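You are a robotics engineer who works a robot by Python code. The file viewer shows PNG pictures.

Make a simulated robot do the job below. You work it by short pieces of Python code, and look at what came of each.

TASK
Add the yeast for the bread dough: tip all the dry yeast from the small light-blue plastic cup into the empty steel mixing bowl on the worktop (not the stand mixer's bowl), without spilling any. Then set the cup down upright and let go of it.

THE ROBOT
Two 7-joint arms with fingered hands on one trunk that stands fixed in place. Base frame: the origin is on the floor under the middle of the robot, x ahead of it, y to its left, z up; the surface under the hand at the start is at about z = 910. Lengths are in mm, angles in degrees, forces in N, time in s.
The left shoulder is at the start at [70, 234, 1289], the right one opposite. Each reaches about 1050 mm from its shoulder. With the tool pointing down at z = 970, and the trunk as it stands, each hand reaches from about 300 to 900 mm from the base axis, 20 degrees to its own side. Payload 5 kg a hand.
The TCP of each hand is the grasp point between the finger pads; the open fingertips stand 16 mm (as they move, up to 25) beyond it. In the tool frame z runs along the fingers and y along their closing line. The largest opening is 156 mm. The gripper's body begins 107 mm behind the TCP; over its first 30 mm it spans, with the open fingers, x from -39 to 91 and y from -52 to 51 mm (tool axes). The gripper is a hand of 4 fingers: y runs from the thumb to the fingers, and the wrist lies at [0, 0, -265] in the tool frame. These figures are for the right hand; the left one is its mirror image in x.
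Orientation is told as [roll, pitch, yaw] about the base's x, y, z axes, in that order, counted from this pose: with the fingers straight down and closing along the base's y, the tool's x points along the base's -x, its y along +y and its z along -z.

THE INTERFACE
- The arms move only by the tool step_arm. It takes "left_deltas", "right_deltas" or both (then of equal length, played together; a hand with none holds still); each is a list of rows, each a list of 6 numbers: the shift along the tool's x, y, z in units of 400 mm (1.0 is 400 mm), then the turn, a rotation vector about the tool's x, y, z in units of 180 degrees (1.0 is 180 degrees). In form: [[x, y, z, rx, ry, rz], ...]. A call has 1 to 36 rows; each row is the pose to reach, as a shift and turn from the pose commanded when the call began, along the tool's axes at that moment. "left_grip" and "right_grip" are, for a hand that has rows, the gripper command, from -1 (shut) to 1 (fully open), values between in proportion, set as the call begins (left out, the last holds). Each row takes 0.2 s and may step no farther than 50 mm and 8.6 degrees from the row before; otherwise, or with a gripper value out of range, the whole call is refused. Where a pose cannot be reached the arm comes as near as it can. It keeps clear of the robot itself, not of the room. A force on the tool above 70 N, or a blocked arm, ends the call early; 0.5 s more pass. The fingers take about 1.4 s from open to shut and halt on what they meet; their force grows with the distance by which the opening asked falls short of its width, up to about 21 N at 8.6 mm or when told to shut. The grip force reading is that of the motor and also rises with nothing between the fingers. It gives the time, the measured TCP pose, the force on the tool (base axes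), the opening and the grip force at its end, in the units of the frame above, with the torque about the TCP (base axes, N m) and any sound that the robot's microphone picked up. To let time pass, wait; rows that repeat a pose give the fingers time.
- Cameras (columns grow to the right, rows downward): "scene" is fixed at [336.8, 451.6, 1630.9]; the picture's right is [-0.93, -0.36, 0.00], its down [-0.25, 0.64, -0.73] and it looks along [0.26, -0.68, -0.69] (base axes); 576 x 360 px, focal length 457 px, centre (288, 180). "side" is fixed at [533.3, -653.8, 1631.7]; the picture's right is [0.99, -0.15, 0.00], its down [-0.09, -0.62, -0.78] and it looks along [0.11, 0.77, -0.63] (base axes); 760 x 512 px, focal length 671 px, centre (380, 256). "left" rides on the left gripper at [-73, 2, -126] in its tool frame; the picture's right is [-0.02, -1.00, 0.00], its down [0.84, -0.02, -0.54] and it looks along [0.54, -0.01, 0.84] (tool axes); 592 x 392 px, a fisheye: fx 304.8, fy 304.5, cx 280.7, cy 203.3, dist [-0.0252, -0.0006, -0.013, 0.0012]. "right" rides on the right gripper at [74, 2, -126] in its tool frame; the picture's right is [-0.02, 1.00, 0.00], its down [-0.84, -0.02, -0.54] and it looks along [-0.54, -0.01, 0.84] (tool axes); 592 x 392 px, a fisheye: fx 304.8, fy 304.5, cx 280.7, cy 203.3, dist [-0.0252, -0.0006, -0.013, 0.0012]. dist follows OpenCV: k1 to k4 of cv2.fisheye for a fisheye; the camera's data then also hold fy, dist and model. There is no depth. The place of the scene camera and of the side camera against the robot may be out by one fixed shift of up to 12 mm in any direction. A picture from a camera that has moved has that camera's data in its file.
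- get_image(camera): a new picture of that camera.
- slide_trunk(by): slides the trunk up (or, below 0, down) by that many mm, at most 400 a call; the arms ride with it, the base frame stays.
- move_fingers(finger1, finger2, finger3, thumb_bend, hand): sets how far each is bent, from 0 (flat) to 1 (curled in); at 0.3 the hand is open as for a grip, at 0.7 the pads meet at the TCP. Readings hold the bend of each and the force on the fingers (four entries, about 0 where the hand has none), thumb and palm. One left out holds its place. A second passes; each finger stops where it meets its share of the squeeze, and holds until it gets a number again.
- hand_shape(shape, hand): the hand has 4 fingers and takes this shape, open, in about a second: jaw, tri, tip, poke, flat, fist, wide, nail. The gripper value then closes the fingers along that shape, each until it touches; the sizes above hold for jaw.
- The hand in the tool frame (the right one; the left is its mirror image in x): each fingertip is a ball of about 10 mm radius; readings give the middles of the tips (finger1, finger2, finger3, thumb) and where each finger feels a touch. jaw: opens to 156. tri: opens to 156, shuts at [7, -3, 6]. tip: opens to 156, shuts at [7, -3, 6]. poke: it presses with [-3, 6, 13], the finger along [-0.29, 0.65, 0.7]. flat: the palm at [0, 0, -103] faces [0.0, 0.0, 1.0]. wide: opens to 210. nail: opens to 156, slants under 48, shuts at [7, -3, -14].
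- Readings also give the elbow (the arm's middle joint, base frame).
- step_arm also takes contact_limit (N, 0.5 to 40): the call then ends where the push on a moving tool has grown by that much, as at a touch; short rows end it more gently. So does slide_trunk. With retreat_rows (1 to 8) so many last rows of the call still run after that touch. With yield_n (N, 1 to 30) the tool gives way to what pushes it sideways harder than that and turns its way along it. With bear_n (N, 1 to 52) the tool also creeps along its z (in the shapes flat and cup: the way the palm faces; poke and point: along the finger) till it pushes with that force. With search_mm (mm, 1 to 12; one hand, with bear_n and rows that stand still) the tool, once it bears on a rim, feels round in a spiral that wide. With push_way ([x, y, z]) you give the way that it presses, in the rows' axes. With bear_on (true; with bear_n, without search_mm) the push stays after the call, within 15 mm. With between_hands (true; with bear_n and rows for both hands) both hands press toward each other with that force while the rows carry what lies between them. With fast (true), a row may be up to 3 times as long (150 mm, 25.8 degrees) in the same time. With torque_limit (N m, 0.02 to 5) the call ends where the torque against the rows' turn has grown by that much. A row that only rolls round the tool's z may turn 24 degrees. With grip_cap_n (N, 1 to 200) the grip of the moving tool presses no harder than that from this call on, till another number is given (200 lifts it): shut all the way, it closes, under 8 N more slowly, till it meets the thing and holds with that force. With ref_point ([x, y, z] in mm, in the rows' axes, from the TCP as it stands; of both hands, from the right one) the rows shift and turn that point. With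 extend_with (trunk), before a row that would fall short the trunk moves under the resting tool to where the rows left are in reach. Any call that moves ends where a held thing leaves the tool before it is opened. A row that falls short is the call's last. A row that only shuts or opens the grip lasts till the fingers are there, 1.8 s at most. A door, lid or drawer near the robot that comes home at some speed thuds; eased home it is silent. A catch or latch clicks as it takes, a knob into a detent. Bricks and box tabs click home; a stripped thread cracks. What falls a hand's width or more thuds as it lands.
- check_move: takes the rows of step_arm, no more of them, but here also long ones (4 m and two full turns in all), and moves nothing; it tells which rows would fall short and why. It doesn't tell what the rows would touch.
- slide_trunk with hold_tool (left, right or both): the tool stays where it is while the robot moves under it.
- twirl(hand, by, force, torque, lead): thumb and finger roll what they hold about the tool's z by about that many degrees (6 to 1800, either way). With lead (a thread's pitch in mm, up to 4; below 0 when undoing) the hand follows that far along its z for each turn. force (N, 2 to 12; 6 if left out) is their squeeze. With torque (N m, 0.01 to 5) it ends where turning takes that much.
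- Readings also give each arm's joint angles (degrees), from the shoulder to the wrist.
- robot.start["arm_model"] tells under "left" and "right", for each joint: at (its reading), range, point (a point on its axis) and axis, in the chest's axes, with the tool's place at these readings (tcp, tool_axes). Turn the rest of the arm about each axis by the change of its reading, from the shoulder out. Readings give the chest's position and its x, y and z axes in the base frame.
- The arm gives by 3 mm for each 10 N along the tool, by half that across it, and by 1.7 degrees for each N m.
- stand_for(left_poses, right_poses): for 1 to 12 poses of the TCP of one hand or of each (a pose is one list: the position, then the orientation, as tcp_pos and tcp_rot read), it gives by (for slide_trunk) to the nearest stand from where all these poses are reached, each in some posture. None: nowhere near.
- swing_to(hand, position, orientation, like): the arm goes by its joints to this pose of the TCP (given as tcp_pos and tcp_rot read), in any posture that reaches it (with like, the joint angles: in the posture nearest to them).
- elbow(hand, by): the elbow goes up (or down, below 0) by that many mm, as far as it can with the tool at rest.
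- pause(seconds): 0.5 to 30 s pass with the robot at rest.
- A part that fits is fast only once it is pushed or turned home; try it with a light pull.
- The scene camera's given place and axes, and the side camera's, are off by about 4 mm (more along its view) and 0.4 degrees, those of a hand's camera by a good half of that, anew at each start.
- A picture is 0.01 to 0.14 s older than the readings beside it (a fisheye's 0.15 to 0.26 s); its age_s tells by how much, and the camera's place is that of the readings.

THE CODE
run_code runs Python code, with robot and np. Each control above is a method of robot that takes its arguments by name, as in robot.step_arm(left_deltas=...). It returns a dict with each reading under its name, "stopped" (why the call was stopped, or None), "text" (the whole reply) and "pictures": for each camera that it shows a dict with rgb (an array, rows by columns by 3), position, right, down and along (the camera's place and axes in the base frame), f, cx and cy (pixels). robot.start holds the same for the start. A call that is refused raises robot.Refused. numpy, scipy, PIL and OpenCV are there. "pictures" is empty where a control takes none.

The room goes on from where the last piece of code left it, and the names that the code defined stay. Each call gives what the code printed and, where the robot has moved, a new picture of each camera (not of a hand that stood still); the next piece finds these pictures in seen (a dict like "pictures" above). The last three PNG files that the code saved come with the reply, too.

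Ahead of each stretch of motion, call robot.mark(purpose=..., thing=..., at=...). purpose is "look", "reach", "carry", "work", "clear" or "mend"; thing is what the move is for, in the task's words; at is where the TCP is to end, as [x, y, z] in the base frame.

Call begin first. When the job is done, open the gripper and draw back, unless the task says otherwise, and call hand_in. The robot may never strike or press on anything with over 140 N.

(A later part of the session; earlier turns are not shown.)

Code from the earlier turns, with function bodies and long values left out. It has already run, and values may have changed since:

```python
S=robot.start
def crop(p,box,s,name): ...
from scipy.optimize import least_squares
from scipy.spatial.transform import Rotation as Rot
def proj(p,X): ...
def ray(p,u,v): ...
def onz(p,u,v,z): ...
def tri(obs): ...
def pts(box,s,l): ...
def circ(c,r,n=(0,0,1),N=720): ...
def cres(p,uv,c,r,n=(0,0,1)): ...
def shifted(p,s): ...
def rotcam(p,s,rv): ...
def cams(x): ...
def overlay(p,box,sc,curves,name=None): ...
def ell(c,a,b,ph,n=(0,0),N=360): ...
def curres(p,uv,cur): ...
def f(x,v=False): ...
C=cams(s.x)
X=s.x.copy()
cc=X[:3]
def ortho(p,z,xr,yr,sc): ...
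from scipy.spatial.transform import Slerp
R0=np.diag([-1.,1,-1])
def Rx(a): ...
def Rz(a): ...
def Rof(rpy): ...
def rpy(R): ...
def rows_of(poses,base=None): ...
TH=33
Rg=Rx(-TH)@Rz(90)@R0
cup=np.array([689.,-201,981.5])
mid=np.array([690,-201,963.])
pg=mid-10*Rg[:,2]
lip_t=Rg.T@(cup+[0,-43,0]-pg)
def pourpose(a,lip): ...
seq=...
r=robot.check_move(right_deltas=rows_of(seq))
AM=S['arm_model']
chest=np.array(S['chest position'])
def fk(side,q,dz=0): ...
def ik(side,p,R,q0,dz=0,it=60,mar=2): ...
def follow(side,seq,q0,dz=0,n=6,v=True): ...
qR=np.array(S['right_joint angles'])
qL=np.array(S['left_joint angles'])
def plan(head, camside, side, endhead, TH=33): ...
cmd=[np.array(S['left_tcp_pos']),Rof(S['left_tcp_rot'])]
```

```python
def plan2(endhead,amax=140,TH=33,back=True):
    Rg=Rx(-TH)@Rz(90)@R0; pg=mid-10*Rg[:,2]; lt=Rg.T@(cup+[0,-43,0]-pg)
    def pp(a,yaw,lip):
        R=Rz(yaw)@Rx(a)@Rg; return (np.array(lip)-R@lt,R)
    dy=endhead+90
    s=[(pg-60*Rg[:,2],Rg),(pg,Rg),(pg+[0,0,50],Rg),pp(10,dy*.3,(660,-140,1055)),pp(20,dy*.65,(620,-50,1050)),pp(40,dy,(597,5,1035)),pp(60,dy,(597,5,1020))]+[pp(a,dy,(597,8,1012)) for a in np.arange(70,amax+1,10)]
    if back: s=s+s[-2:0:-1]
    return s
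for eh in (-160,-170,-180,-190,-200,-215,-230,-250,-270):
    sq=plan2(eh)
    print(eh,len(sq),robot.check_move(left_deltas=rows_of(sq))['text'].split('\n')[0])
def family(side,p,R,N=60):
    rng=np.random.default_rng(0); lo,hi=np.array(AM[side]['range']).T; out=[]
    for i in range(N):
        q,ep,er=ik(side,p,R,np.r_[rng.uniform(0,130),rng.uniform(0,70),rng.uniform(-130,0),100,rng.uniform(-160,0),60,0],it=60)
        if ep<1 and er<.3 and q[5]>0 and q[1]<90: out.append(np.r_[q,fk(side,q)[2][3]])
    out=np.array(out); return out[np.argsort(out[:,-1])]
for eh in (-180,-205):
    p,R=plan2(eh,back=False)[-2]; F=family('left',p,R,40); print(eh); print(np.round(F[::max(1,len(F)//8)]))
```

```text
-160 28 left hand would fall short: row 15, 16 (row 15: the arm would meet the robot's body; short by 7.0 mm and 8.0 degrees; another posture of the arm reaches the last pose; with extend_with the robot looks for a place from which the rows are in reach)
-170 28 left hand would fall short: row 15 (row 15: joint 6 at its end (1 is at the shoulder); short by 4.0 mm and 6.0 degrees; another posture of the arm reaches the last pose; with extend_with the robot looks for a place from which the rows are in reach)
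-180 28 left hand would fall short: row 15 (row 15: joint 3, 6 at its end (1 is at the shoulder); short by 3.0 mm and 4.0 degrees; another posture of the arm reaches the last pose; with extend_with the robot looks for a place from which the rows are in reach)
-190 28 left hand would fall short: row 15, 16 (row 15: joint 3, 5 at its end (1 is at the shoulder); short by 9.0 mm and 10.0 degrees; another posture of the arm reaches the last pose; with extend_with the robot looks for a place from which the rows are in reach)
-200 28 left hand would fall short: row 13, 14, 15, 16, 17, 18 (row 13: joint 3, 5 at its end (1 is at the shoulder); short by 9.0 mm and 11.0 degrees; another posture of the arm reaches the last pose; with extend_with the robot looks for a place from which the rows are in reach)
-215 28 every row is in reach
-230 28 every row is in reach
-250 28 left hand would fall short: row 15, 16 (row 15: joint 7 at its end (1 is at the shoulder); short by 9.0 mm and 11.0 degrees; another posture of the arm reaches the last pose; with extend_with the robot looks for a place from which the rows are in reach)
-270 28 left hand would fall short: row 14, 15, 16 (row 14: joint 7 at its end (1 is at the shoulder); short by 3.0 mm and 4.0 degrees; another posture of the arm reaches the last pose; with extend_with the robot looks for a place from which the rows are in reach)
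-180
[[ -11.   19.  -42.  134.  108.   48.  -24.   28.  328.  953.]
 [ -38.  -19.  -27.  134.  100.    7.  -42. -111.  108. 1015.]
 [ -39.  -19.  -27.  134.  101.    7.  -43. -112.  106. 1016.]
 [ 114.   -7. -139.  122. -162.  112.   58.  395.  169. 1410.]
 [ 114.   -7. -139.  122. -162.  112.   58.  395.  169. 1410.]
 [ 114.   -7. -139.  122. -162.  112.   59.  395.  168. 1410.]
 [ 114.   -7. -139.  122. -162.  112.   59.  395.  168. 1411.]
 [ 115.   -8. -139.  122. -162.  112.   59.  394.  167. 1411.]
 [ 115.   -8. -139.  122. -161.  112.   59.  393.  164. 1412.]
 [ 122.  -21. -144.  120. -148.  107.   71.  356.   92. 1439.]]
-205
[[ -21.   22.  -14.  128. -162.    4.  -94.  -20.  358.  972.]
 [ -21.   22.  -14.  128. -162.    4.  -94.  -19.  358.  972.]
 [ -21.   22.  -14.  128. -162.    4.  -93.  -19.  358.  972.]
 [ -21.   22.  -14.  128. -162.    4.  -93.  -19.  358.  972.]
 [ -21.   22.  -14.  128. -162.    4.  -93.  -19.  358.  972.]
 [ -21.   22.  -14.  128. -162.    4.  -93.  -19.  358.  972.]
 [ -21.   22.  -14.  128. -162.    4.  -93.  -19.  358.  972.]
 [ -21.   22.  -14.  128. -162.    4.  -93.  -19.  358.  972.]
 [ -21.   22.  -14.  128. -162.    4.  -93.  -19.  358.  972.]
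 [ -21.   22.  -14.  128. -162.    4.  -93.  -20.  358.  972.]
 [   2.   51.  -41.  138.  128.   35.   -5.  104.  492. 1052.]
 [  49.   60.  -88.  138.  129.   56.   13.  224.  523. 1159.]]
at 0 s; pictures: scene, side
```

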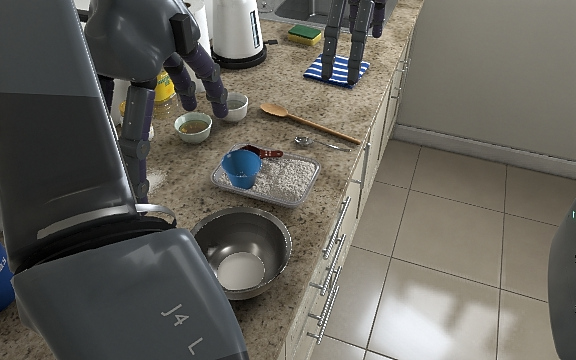

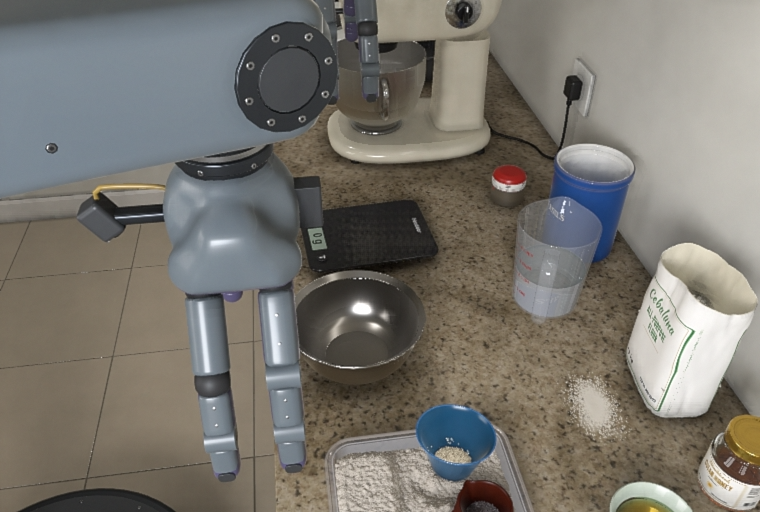

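```python
for eh in (-225,-235,-242):
    print(eh,robot.check_move(left_deltas=rows_of(plan2(eh)))['text'].split('\n')[0]); follow('left',plan2(eh,back=False),qL)
```

```text
-225 every row is in reach
[ 690. -163. 1022.] [ 79.  16. -82.  61. -77.  67.  39.] err 0 0 elbow [ 411.  300. 1227.]
[ 690. -196.  971.] [ 76.  11. -83.  56. -78.  63.  38.] err 0 0 elbow [ 411.  268. 1207.]
[ 690. -196. 1021.] [ 79.  11. -82.  58. -77.  66.  40.] err 0 0 elbow [ 415.  271. 1229.]
[ 693. -103. 1053.] [ 86.   5. -84.  38. -74.  94.  -7.] err 0 0 elbow [ 422.  230. 1270.]
[ 669.  -49. 1057.] [ 91.   7. -89.  46. -82. 101. -48.] err 0 0 elbow [ 422.  246. 1295.]
[ 627.  -27. 1058.] [ 91.  27. -88.  83. -91.  86. -79.] err 0 0 elbow [ 397.  366. 1299.]
[ 620.  -19. 1057.] [ 87.  43. -85. 102. -99.  67. -74.] err 0 0 elbow [ 351.  448. 1278.]
[ 615.  -11. 1054.] [  84.   50.  -85.  110. -104.   56.  -72.] err 0 0 elbow [ 318.  484. 1266.]
[ 609.   -6. 1058.] [  80.   57.  -84.  117. -111.   45.  -70.] err 0 0 elbow [ 285.  512. 1257.]
[ 603.    0. 1060.] [  76.   63.  -84.  122. -120.   34.  -65.] err 0 0 elbow [ 253.  533. 1248.]
[ 597.    6. 1061.] [  69.   68.  -81.  126. -135.   23.  -55.] err 0 0 elbow [ 225.  547. 1237.]
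[ 591.   12. 1061.] [  52.   70.  -69.  130. -160.   16.  -37.] err 0 0 elbow [ 195.  554. 1208.]
[ 585.   18. 1059.] [  13.   63.  -35.  127. -162.    5.  -51.] err 0 0 elbow [ 136.  539. 1124.]
[ 580.   24. 1056.] [  -0.   55.  -26.  123. -162.   -8.  -61.] err 0 0 elbow [  99.  514. 1077.]
[ 575.   29. 1051.] [  -4.   49.  -26.  117. -162.  -22.  -66.] err 0 0 elbow [  83.  490. 1047.]
-235 left hand would fall short: row 14, 15, 16 (row 14: joint 7 at its end (1 is at the shoulder); short by 3.0 mm and 3.0 degrees; another posture of the arm reaches the last pose; with extend_with the robot looks for a place from which the rows are in reach)
[ 690. -163. 1022.] [ 79.  16. -82.  61. -77.  67.  39.] err 0 0 elbow [ 411.  300. 1227.]
[ 690. -196.  971.] [ 76.  11. -83.  56. -78.  63.  38.] err 0 0 elbow [ 411.  268. 1207.]
[ 690. -196. 1021.] [ 79.  11. -82.  58. -77.  66.  40.] err 0 0 elbow [ 415.  271. 1229.]
[ 695. -105. 1053.] [ 86.   2. -84.  34. -74.  95. -11.] err 0 0 elbow [ 422.  217. 1272.]
[ 669.  -55. 1057.] [ 91.   5. -90.  45. -82. 102. -54.] err 0 0 elbow [ 423.  235. 1297.]
[ 621.  -31. 1058.] [ 91.  27. -87.  83. -90.  86. -89.] err 0 0 elbow [ 397.  365. 1297.]
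[ 615.  -23. 1057.] [ 85.  43. -83. 101. -94.  67. -87.] err 0 0 elbow [ 348.  450. 1269.]
[ 611.  -14. 1054.] [ 80.  51. -82. 108. -96.  55. -89.] err 0 0 elbow [ 313.  487. 1254.]
[ 607.   -8. 1058.] [ 76.  58. -81. 113. -98.  43. -91.] err 0 0 elbow [ 278.  515. 1243.]
[ 602.   -1. 1060.] [ 70.  64. -81. 116. -97.  29. -96.] err 0 0 elbow [ 244.  536. 1234.]
[ 597.    6. 1061.] [  63.   68.  -81.  118.  -88.   14. -109.] err 0 0 elbow [ 215.  549. 1223.]
[ 592.   13. 1061.] [  28.   66.  -56.  119.  -57.    7. -155.] err 0 0 elbow [ 166.  544. 1151.]
[ 587.   20. 1059.] [  -4.   44.  -24.  116.  -63.   21. -170.] err 0 0 elbow [  83.  469. 1027.]
[ 583.   27. 1056.] [ -14.   -1.    2.  112.  -91.   56. -170.] err 1 4 elbow [ 16. 231. 941.]
[ 579.   33. 1051.] [ -14.    1.    0.  111.  -83.   55. -170.] err 8 12 elbow [ 14. 241. 942.]
-242 left hand would fall short: row 15, 16 (row 15: joint 7 at its end (1 is at the shoulder); short by 11.0 mm and 13.0 degrees; another posture of the arm reaches the last pose; with extend_with the robot looks for a place from which the rows are in reach)
[ 690. -163. 1022.] [ 79.  16. -82.  61. -77.  67.  39.] err 0 0 elbow [ 411.  300. 1227.]
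[ 690. -196.  971.] [ 76.  11. -83.  56. -78.  63.  38.] err 0 0 elbow [ 411.  268. 1207.]
[ 690. -196. 1021.] [ 79.  11. -82.  58. -77.  66.  40.] err 0 0 elbow [ 415.  271. 1229.]
[ 696. -106. 1053.] [ 87.   1. -84.  31. -74.  96. -14.] err 0 0 elbow [ 421.  207. 1274.]
[ 668.  -58. 1057.] [ 91.   4. -90.  44. -82. 102. -59.] err 0 0 elbow [ 422.  227. 1299.]
[ 617.  -34. 1058.] [ 91.  27. -87.  84. -89.  86. -96.] err 0 0 elbow [ 397.  365. 1296.]
[ 612.  -25. 1057.] [ 84.  43. -82.  99. -91.  67. -97.] err 0 0 elbow [ 348.  450. 1263.]
[ 608.  -15. 1054.] [  78.   51.  -81.  105.  -91.   56. -100.] err 0 0 elbow [ 313.  487. 1246.]
[ 605.   -9. 1058.] [  73.   58.  -79.  110.  -89.   44. -105.] err 0 0 elbow [ 277.  514. 1232.]
[ 601.   -1. 1060.] [  65.   63.  -77.  113.  -82.   31. -116.] err 0 0 elbow [ 242.  534. 1219.]
[ 597.    6. 1061.] [  53.   67.  -72.  115.  -66.   20. -138.] err 0 0 elbow [ 209.  545. 1197.]
[ 593.   14. 1061.] [  28.   64.  -54.  116.  -45.   16. -169.] err 0 0 elbow [ 169.  539. 1143.]
[ 589.   21. 1059.] [  -2.   39.  -20.  111.  -64.   34. -170.] err 0 0 elbow [  92.  448. 1010.]
[ 585.   28. 1056.] [  -9.   -3.    5.  107.  -91.   67. -170.] err 2 4 elbow [ 47. 217. 938.]
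[ 582.   35. 1051.] [ -11.   -3.    4.  105.  -83.   67. -170.] err 13 12 elbow [ 36. 217. 939.]
at 0 s; pictures: scene, side
```

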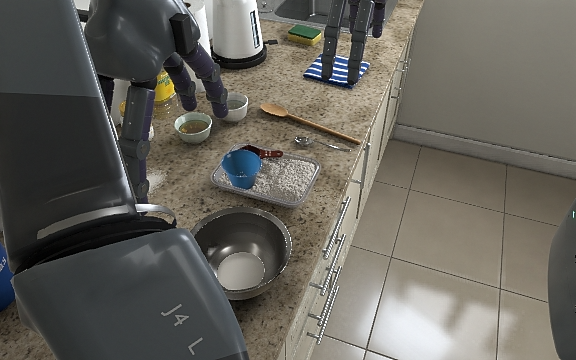

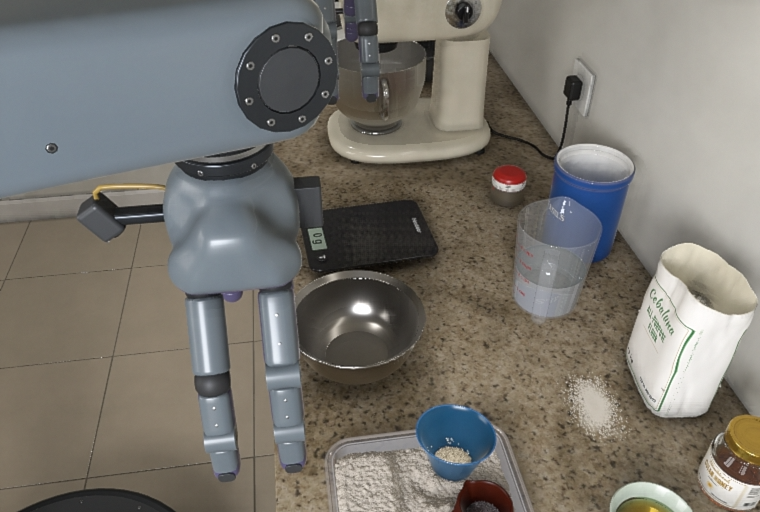

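```python
def ease(N,a=0.25,b=0.3):
    t=(np.arange(2000)+.5)/2000; v=np.ones(2000)
    if a>0: v=np.minimum(v,np.sin(np.clip(t/a,0,1)*np.pi/2))
    if b>0: v=np.minimum(v,np.sin(np.clip((1-t)/b,0,1)*np.pi/2))
    c=np.r_[0,np.cumsum(v)]; c/=c[-1]; return np.interp(np.arange(1,N+1)/N,np.linspace(0,1,2001),c)
def steps(poses):
    pr=[tuple(cmd)]+list(poses)
    return max(np.linalg.norm(b[0]-a[0]) for a,b in zip(pr,pr[1:])), max(np.degrees(Rot.from_matrix(a[1].T@b[1]).magnitude()) for a,b in zip(pr,pr[1:]))
def show(r):
    print('stopped:',r['stopped'])
    for k in r:
        if k.startswith('left_') or k in('clock','chest position','sound'): print(k,r[k])
def go(poses,**kw):
    r=robot.step_arm(left_deltas=rows_of(poses),**kw)
    if r['stopped'] is None: cmd[0],cmd[1]=np.array(poses[-1][0],float),poses[-1][1]
    else: cmd[0],cmd[1]=np.array(r['left_tcp_pos']),Rof(r['left_tcp_rot'])
    print(r['text']); return r
def bez(c,u):
    c=[np.array(x,float) for x in c]
    while len(c)>1: c=[a+(b-a)*u for a,b in zip(c,c[1:])]
    return c[0]
TH=34; Rg=Rx(-TH)@Rz(90)@R0; pg=mid-10*Rg[:,2]; pre=pg-55*Rg[:,2]
sl=Slerp([0,1],Rot.from_matrix([cmd[1],Rg]))
poses=[(bez([cmd[0],cmd[0]+[35,-95,-90],pre-130*Rg[:,2],pre],u),sl(u).as_matrix()) for u in ease(16,0.2,0.3)]
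print(steps(poses)); chk=robot.check_move(left_deltas=rows_of(poses)); print(chk['text'])
if 'every row is in reach' in chk['text']:
    robot.mark(purpose='reach',thing='small light-blue plastic cup',at=list(pg))
    r=go(poses,left_grip=2*100/156-1)
```

```text
(np.float64(32.998129858019205), np.float64(7.248452182499358))
every row is in reach
left fingertips at the last pose, as now bent (base frame): [[602.0, -149.0, 999.0], [602.0, -186.0, 1024.0], [778.0, -186.0, 1024.0], [778.0, -149.0, 999.0]]
clock: 3.7
left_tcp_pos: [691.5, -165.2, 1016.4]
left_tcp_rot: [0.1, 34.0, 90.2]
left_force: [-1.1, 0.0, 0.0]
left_torque: [0.0, -0.01, 0.03]
left_width: 98.4
left_grasp_force: 0.1
left_shape: jaw
left_bend: [0.45, 0.45, 0.45, 0.45]
left_finger forces: [0.1, 0.0, 0.0, 0.0, 0.1, 0.0]
left_fingertips: [[-22.6, 59.2, 7.3], [22.0, 59.0, 6.7], [21.5, -58.9, 7.4], [-21.8, -58.8, 7.2]]
left_joint angles: [82.2, 16.8, -89.0, 61.9, -69.8, 62.5, 37.9]
left_elbow: [415.0, 304.3, 1244.6]
right_tcp_pos: [493.1, -290.6, 1239.8]
right_tcp_rot: [0.0, 0.0, -0.1]
right_force: [0.4, 0.3, 0.1]
right_torque: [0.04, -0.01, -0.03]
right_width: 156.0
right_grasp_force: 0.1
right_shape: jaw
right_bend: [0.3, 0.3, 0.3, 0.3]
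right_finger forces: [0.0, 0.0, 0.0, 0.1, 0.1, 0.0]
right_fingertips: [[22.1, 86.0, 5.5], [-21.9, 86.9, 6.9], [-21.9, -86.4, 6.3], [21.8, -87.1, 6.5]]
right_joint angles: [-5.8, 128.8, 16.6, 107.8, -50.7, 85.9, 114.2]
right_elbow: [121.7, -503.3, 1512.3]
left joints allow a turn about the tool's z of: [210.0, -140.0]
trunk travel left (down, up): [-675.0, 265.0]
chest position: [0.9, -0.4, 1290.1]
chest axes: [[1.0, 0.0, -0.0001], [0.0, 1.0, 0.0002], [0.0001, -0.0002, 1.0]]
at 4 s; pictures: scene, left, side
```

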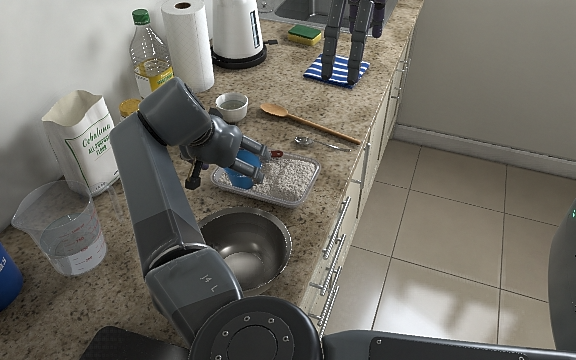

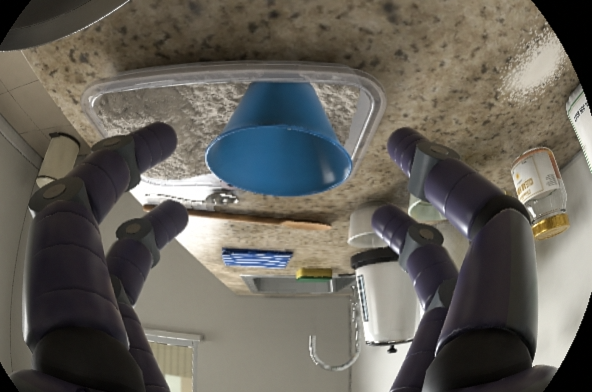

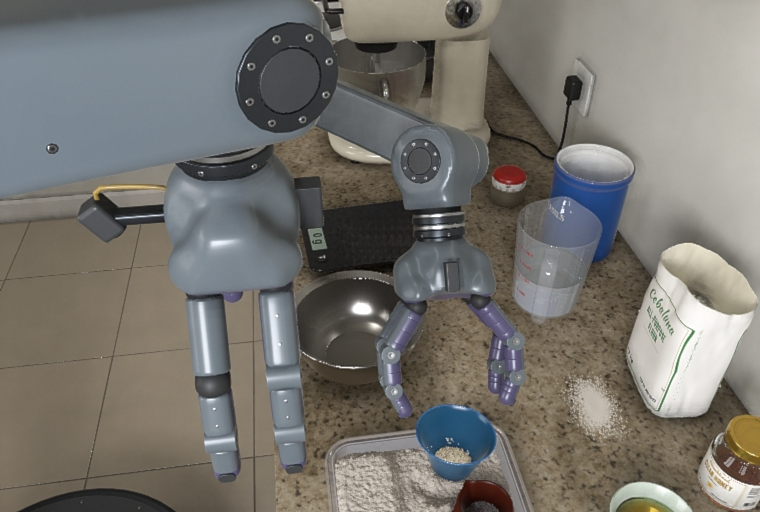

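```python
P2={k:robot.get_image(camera=k)['pictures'][k] for k in ('left','side','scene')}
r1=r
def tipsb(r): return np.array(r['left_tcp_pos'])+np.array(r['left_fingertips'])@Rof(r['left_tcp_rot']).T
T=tipsb(r1); print(T)
cupr=ell(cc,X[3],X[34],X[35],X[4:6])
def ball(p,c,rad=10): return circ(c,rad,np.array(p['position'])-c,120)
overlay(P2['left'],(120,40,450,260),4,[cupr]+[ball(P2['left'],t) for t in T],'a.png')
Cs=dict(C['side']); Cs['rgb']=P2['side']['rgb']
overlay(Cs,(360,290,550,500),6,[cupr]+[ball(Cs,t) for t in T],'b.png')
crop(P2['left'],(190,50,400,210),6,'c.png')
```

```text
[[ 632.24 -150.69  997.8 ]
 [ 632.57 -187.33 1023.23]
 [ 750.46 -187.01 1022.2 ]
 [ 750.24 -151.01  998.16]]
at 4 s; pictures: a.png, b.png, c.png
```

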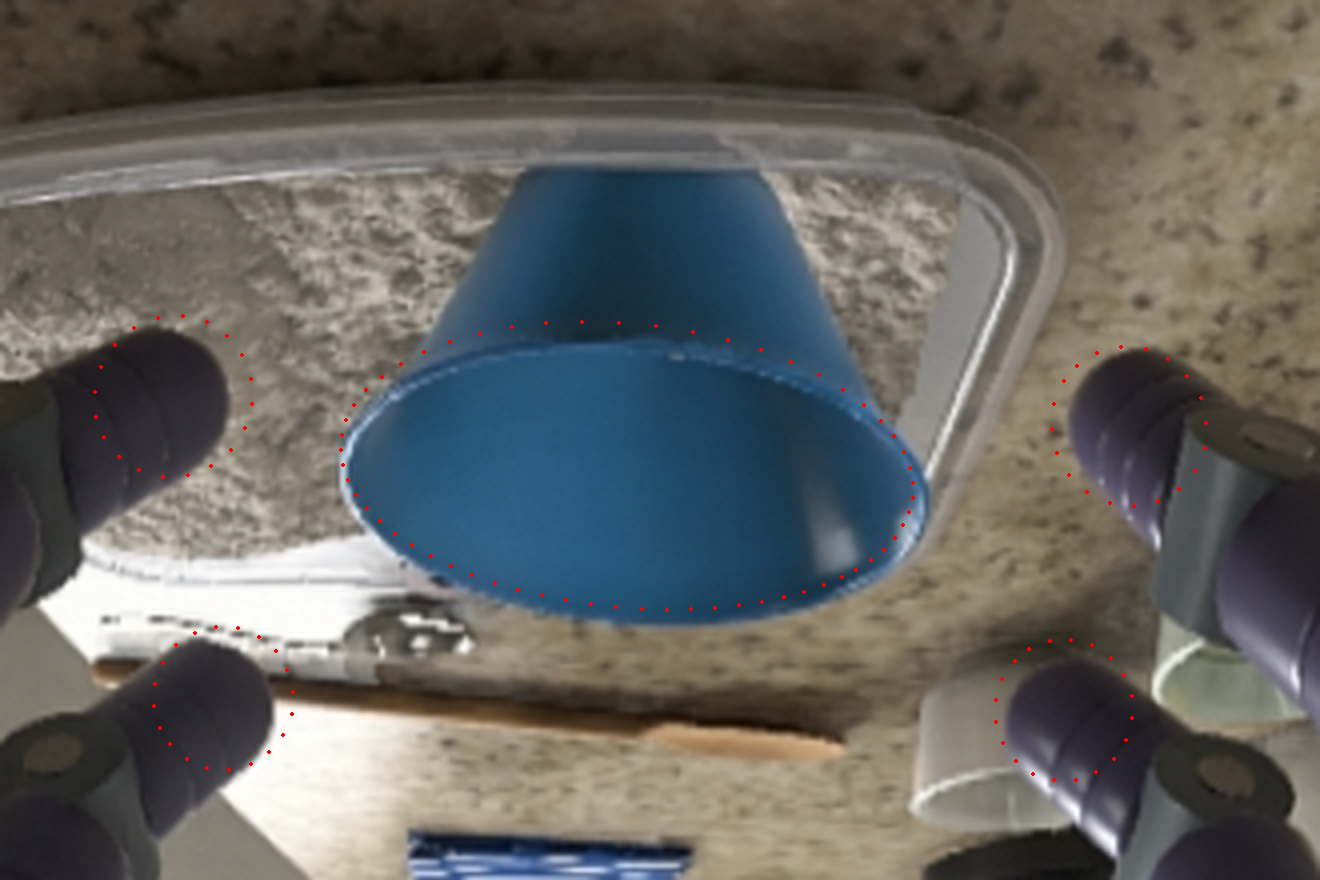

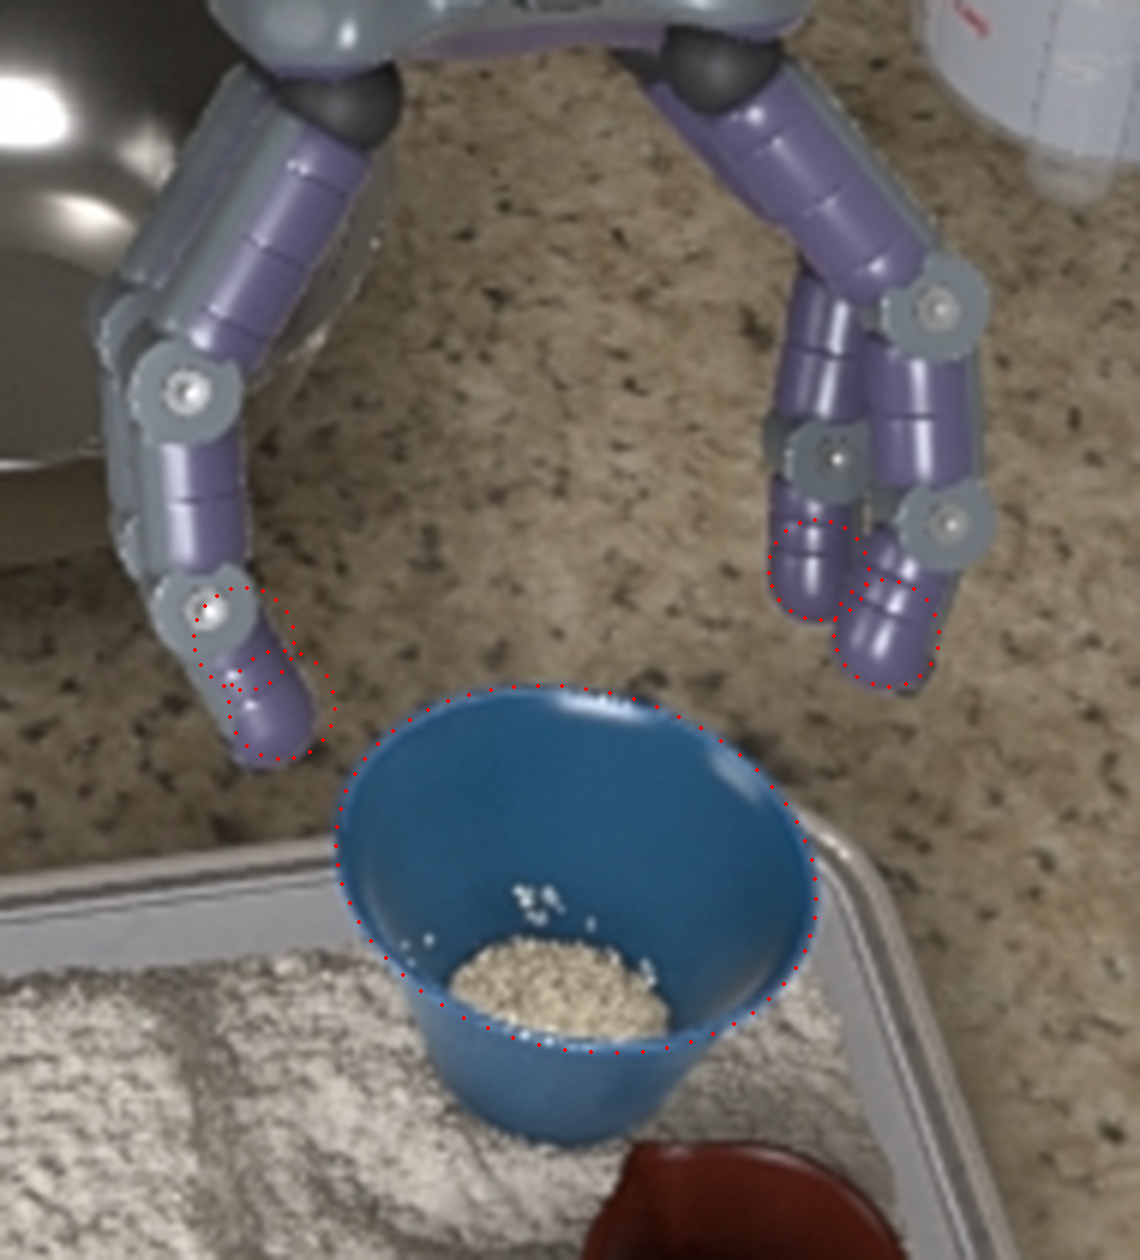

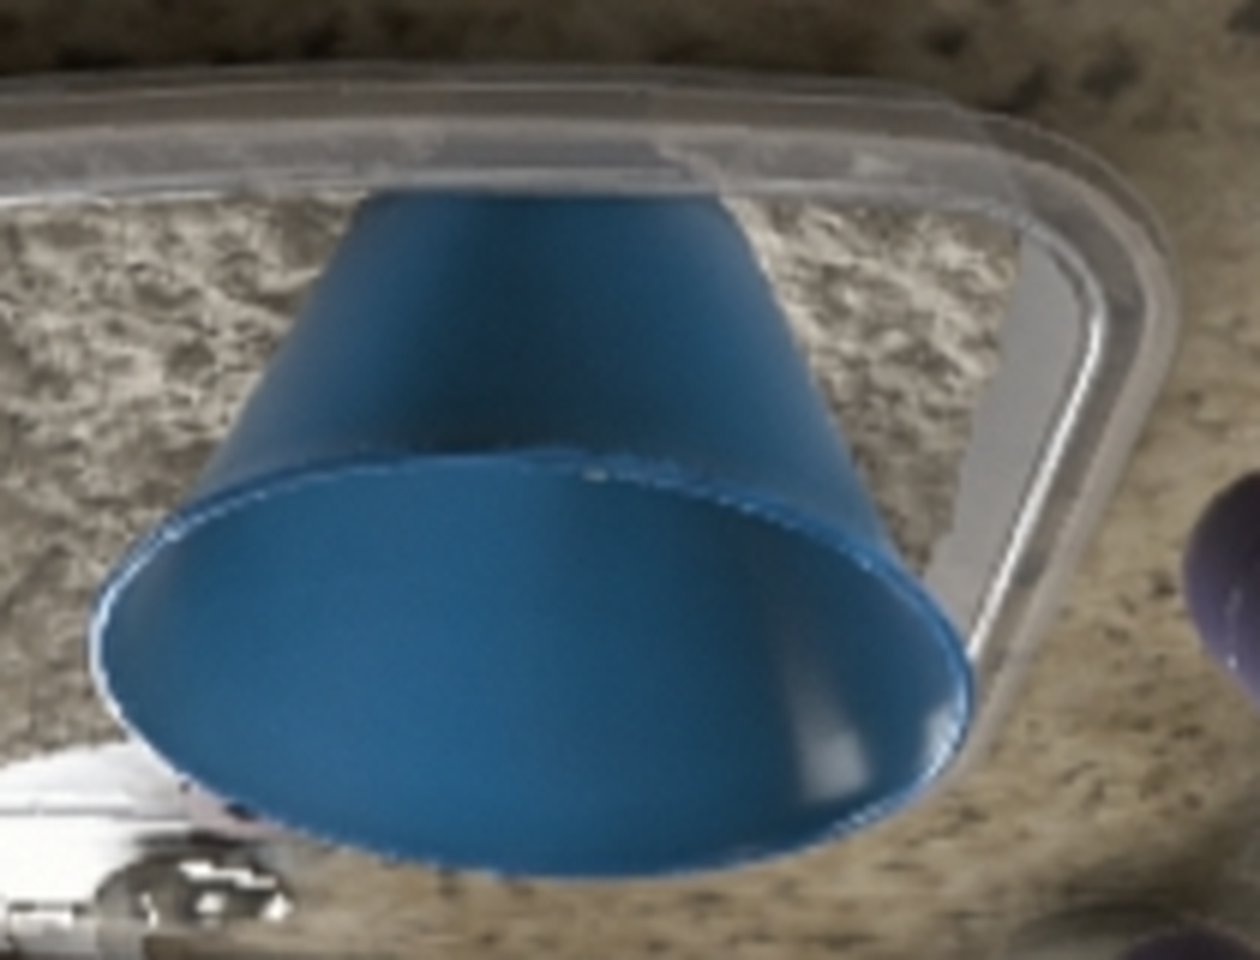

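```python
close=pts((190,50),6,[(90,640),(130,565),(230,495),(400,455),(560,448),(720,480),(870,555),(950,640),(973,700),(930,790),(800,850),(580,880),(380,862),(220,808),(120,725)])
def f2(x):
    r=list(f(x[:36]))
    p=rotcam(P2['left'],x[36:39],x[39:42])
    r+=list(curres(p,close,ell(x[:3],x[3],x[34],x[35],x[4:6]))/0.5)+list(x[36:39]/1.5)+list(x[39:42]/0.25)
    return r
s2=least_squares(f2,np.r_[X,np.zeros(6)]); X2=s2.x; C2=cams(X2); CL=rotcam(P2['left'],X2[36:39],X2[39:42])
print(X2[:10],X2[34],np.degrees(X2[35]),X2[36:],np.std(s2.fun))
# tray far rim, outer edge and inner edge, as seen from two sides
for z in (930,935,940):
    print(z,'close inner',onz(CL,190+1040/6,50+490/6,z),'close outer',onz(CL,190+1100/6,50+540/6,z),
      'left edge inner',onz(CL,190+300/6,50+195/6,z))
    print('   side inner',onz(C2['side'],360+935/6,290+1100/6,z),'side outer',onz(C2['side'],360+985/6,290+1100/6,z),'left edge inner',onz(C2['side'],360+150/6,290+895/6,z))
    print('   right inner',onz(C2['right'],240+490/7,90+955/7,z),'outer',onz(C2['right'],240+490/7,90+995/7,z))
```

```text
[ 689.1  -199.24  985.09   46.5     0.      0.01  597.78    8.24  987.66   95.77] 41.80213952147265 -28.75909369353447 [-0.88 -1.13 -1.07  0.13 -0.11 -0.08] 0.7848184424798128
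930 close inner [ 757.55 -229.78  930.  ] close outer [ 769.43 -240.57  930.  ] left edge inner [ 661.32 -179.27  930.  ]
   side inner [ 759.77 -226.58  930.  ] side outer [ 769.58 -228.04  930.  ] left edge inner [ 613.06 -155.9   930.  ]
   right inner [ 760.08 -240.67  930.  ] outer [ 773.42 -240.24  930.  ]
935 close inner [ 755.21 -223.26  935.  ] close outer [ 766.68 -233.69  935.  ] left edge inner [ 662.2  -174.45  935.  ]
   side inner [ 758.16 -229.59  935.  ] side outer [ 767.9  -231.05  935.  ] left edge inner [ 612.49 -159.42  935.  ]
   right inner [ 756.2  -241.19  935.  ] outer [ 769.38 -240.77  935.  ]
940 close inner [ 752.86 -216.74  940.  ] close outer [ 763.94 -226.81  940.  ] left edge inner [ 663.08 -169.62  940.  ]
   side inner [ 756.55 -232.61  940.  ] side outer [ 766.23 -234.05  940.  ] left edge inner [ 611.92 -162.93  940.  ]
   right inner [ 752.31 -241.72  940.  ] outer [ 765.34 -241.3   940.  ]
at 4 s; pictures: none, as the robot has not moved
```

```python
cup=np.array([689.6,-199.5,985.]); bowl=np.array([597.8,8.2,987.5])
TH=32; Rg=Rx(-TH)@Rz(90)@R0
pg=np.array([688.6,-199.3,966.3])-7*Rg[:,2]
sl=Slerp([0,1],Rot.from_matrix([cmd[1],Rg]))
poses=[(cmd[0]+(pg-cmd[0])*u,sl(u).as_matrix()) for u in ease(6,0.3,0.5)]
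print(pg,steps(poses))
robot.mark(purpose='reach',thing='small light-blue plastic cup',at=list(pg))
r=go(poses); print(tipsb(r))
Q={k:robot.get_image(camera=k)['pictures'][k] for k in ('left','side','right')}
crop(Q['side'],(360,340,550,510),6,'a.png'); crop(Q['left'],(100,20,470,280),3,'b.png'); crop(Q['right'],(270,130,420,290),6,'c.png')
```

```text
[ 688.6  -195.59  972.24] (np.float64(12.768556601620531), np.float64(0.46994960905335065))
clock: 5.3
left_tcp_pos: [689.1, -195.1, 970.9]
left_tcp_rot: [0.0, 32.2, 90.0]
left_force: [-0.1, -0.1, -0.3]
left_torque: [0.01, -0.01, 0.04]
left_width: 98.4
left_grasp_force: 0.0
left_shape: jaw
left_bend: [0.45, 0.45, 0.45, 0.45]
left_finger forces: [0.0, 0.0, 0.0, 0.0, 0.1, 0.0]
left_fingertips: [[-22.6, 59.2, 7.3], [22.0, 59.0, 6.7], [21.5, -58.9, 7.4], [-21.8, -58.8, 7.2]]
left_joint angles: [79.9, 10.9, -90.9, 56.1, -71.3, 60.4, 37.3]
left_elbow: [415.7, 267.7, 1228.0]
right_tcp_pos: [493.2, -290.4, 1239.8]
right_tcp_rot: [0.0, 0.0, -0.1]
right_force: [0.5, -0.1, -0.2]
right_torque: [0.0, -0.02, 0.0]
right_width: 156.0
right_grasp_force: 0.2
right_shape: jaw
right_bend: [0.3, 0.3, 0.3, 0.3]
right_finger forces: [0.1, 0.0, 0.1, 0.1, 0.1, 0.0]
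right_fingertips: [[22.1, 86.0, 5.5], [-21.9, 86.9, 6.9], [-21.9, -86.4, 6.3], [21.8, -87.1, 6.5]]
right_joint angles: [-5.8, 128.8, 16.6, 107.8, -50.7, 85.9, 114.2]
right_elbow: [122.7, -502.9, 1513.8]
left joints allow a turn about the tool's z of: [210.0, -140.0]
trunk travel left (down, up): [-675.0, 265.0]
chest position: [1.0, -0.3, 1290.1]
chest axes: [[1.0, 0.0, -0.0002], [0.0, 1.0, 0.0001], [0.0002, -0.0001, 1.0]]
[[ 629.9  -179.87  952.68]
 [ 630.1  -217.29  976.95]
 [ 748.   -217.24  976.1 ]
 [ 747.9  -180.49  953.19]]
at 5 s; pictures: scene, left, side, a.png, b.png, c.png
```

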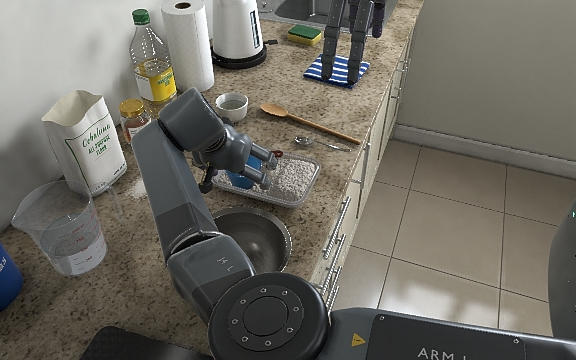

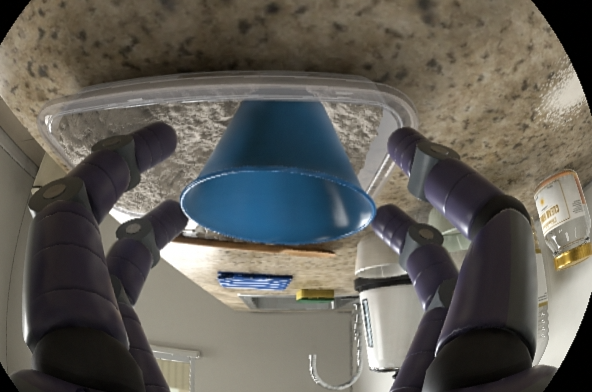

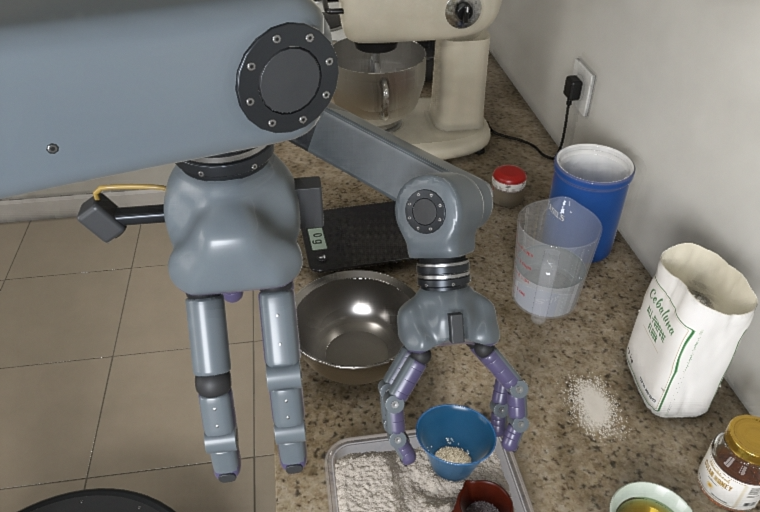

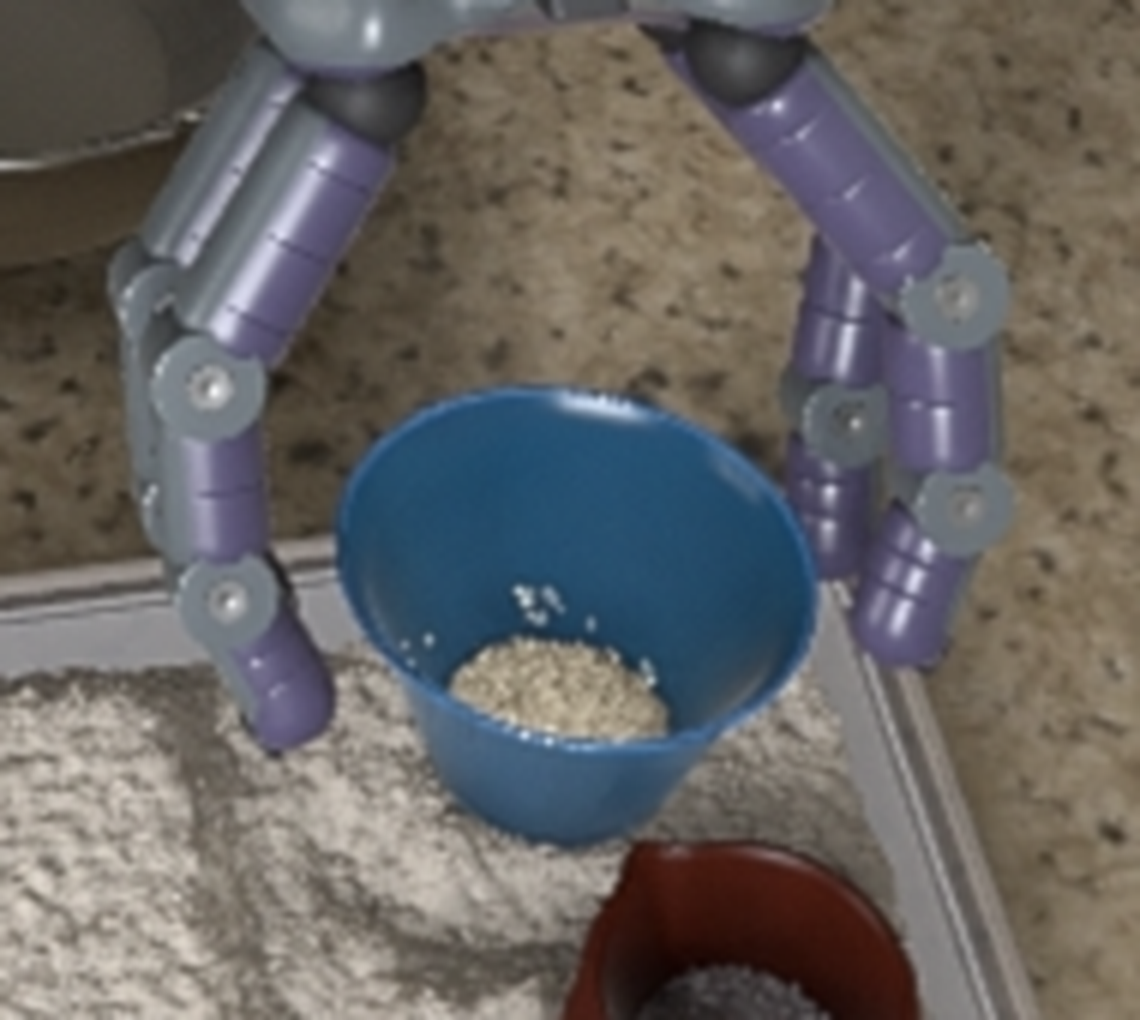

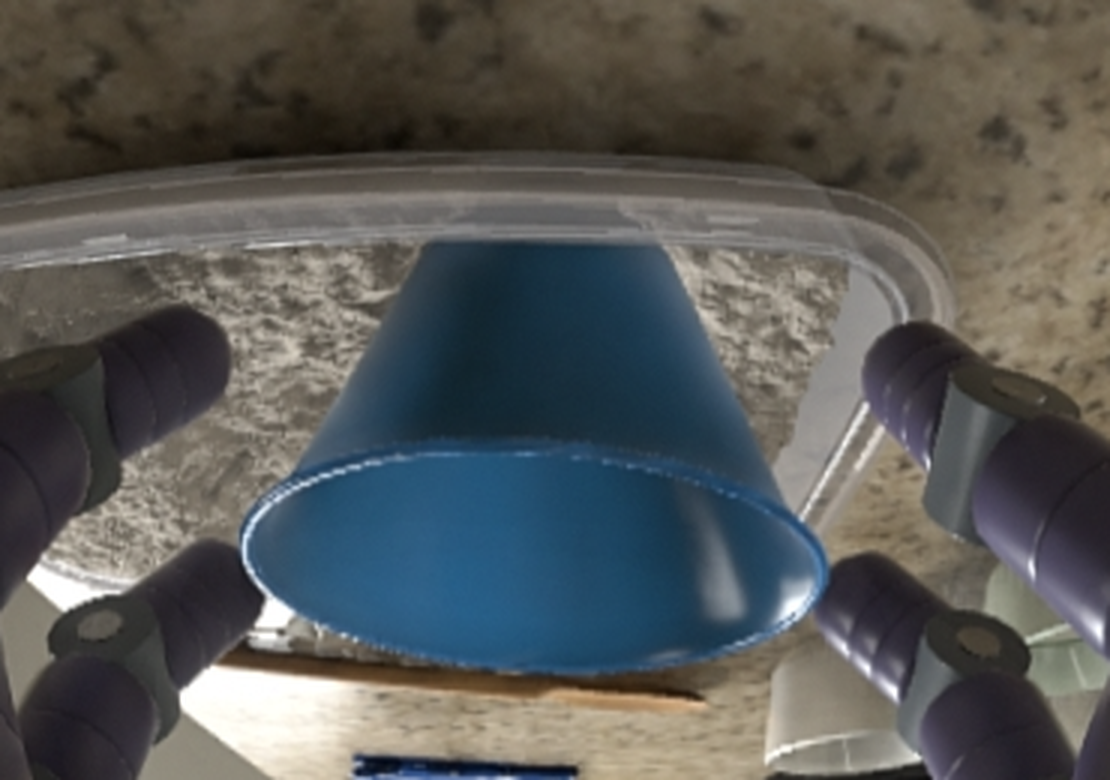

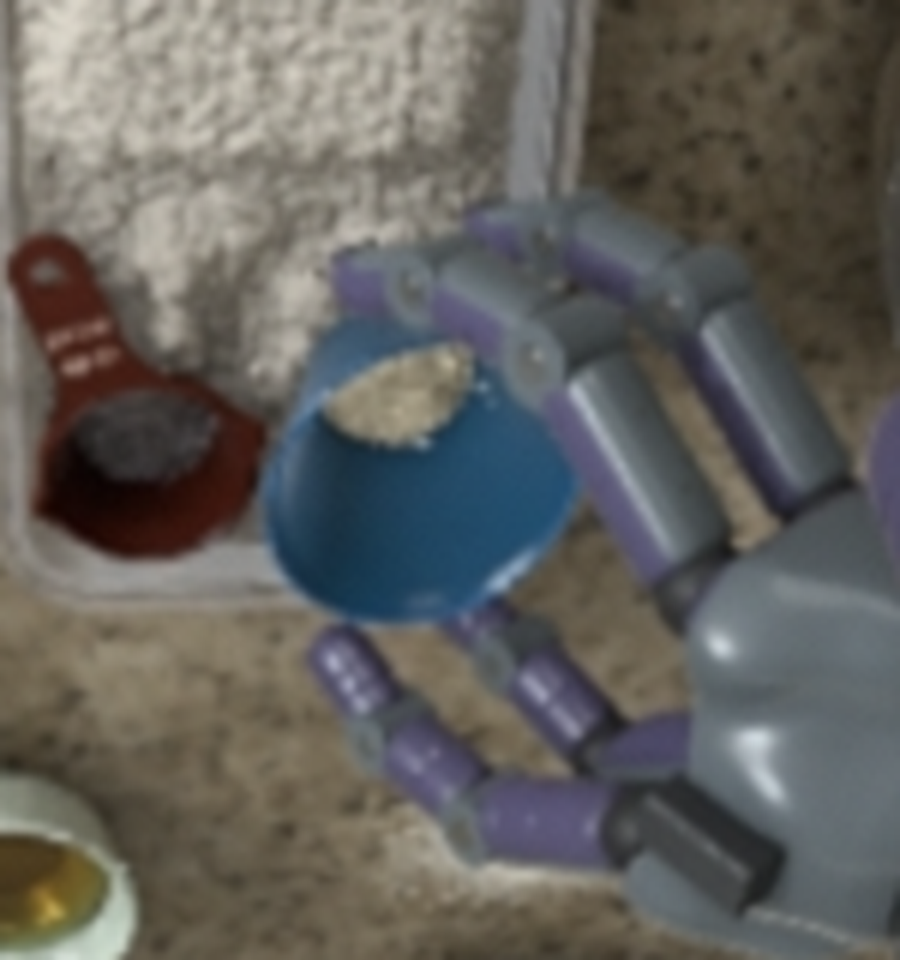

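```python
r=go([tuple(cmd)],left_grip=-1,grip_cap_n=6); print(tipsb(r))
Q={k:robot.get_image(camera=k)['pictures'][k] for k in ('left','side','right')}
crop(Q['side'],(360,340,550,510),6,'a.png'); crop(Q['left'],(100,20,470,280),3,'b.png')
```

```text
clock: 7.6
left_tcp_pos: [689.0, -195.2, 971.1]
left_tcp_rot: [0.0, 32.2, 90.0]
left_force: [-0.4, -0.7, -0.3]
left_mean force: [-0.24, -0.23, -0.07]
left_torque: [0.03, -0.01, -0.04]
left_width: 61.0
left_grasp_force: 6.1
left_shape: jaw
left_bend: [0.55, 0.52, 0.5, 0.56]
left_finger forces: [3.8, 2.9, 3.5, 0.0, 2.9, 0.0]
left_fingertips: [[-21.4, 38.1, 5.7], [22.6, 46.2, 7.5], [22.4, -47.8, 6.0], [-21.1, -36.0, 6.1]]
left_touch: [[-17.4, 31.9, 5.4], [21.7, 38.0, 2.9], [21.7, -40.2, 2.3], [-16.7, -30.3, 6.7]]
left_joint angles: [80.0, 10.9, -90.9, 56.1, -71.3, 60.4, 37.3]
left_elbow: [415.7, 267.7, 1228.0]
right_tcp_pos: [493.2, -290.5, 1239.8]
right_tcp_rot: [0.0, 0.0, -0.1]
right_force: [-0.1, 0.4, -0.3]
right_mean force: [-0.07, 0.07, 0.11]
right_torque: [0.0, 0.0, 0.01]
right_width: 156.0
right_grasp_force: 0.0
right_shape: jaw
right_bend: [0.3, 0.3, 0.3, 0.3]
right_finger forces: [0.0, 0.1, 0.0, 0.0, 0.1, 0.1]
right_fingertips: [[22.1, 86.0, 5.5], [-21.9, 86.9, 6.9], [-21.9, -86.4, 6.3], [21.8, -87.1, 6.5]]
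right_joint angles: [-5.8, 128.8, 16.6, 107.8, -50.7, 85.9, 114.2]
right_elbow: [122.3, -500.2, 1514.3]
left joints allow a turn about the tool's z of: [210.0, -140.0]
trunk travel left (down, up): [-675.0, 265.0]
chest position: [1.1, -0.4, 1290.1]
chest axes: [[1.0, 0.0, -0.0002], [0.0, 1.0, 0.0002], [0.0002, -0.0002, 1.0]]
[[ 650.9  -180.13  954.87]
 [ 642.8  -218.32  976.8 ]
 [ 736.8  -217.35  977.96]
 [ 725.   -180.6   954.69]]
at 8 s; pictures: scene, left, side, a.png, b.png
```

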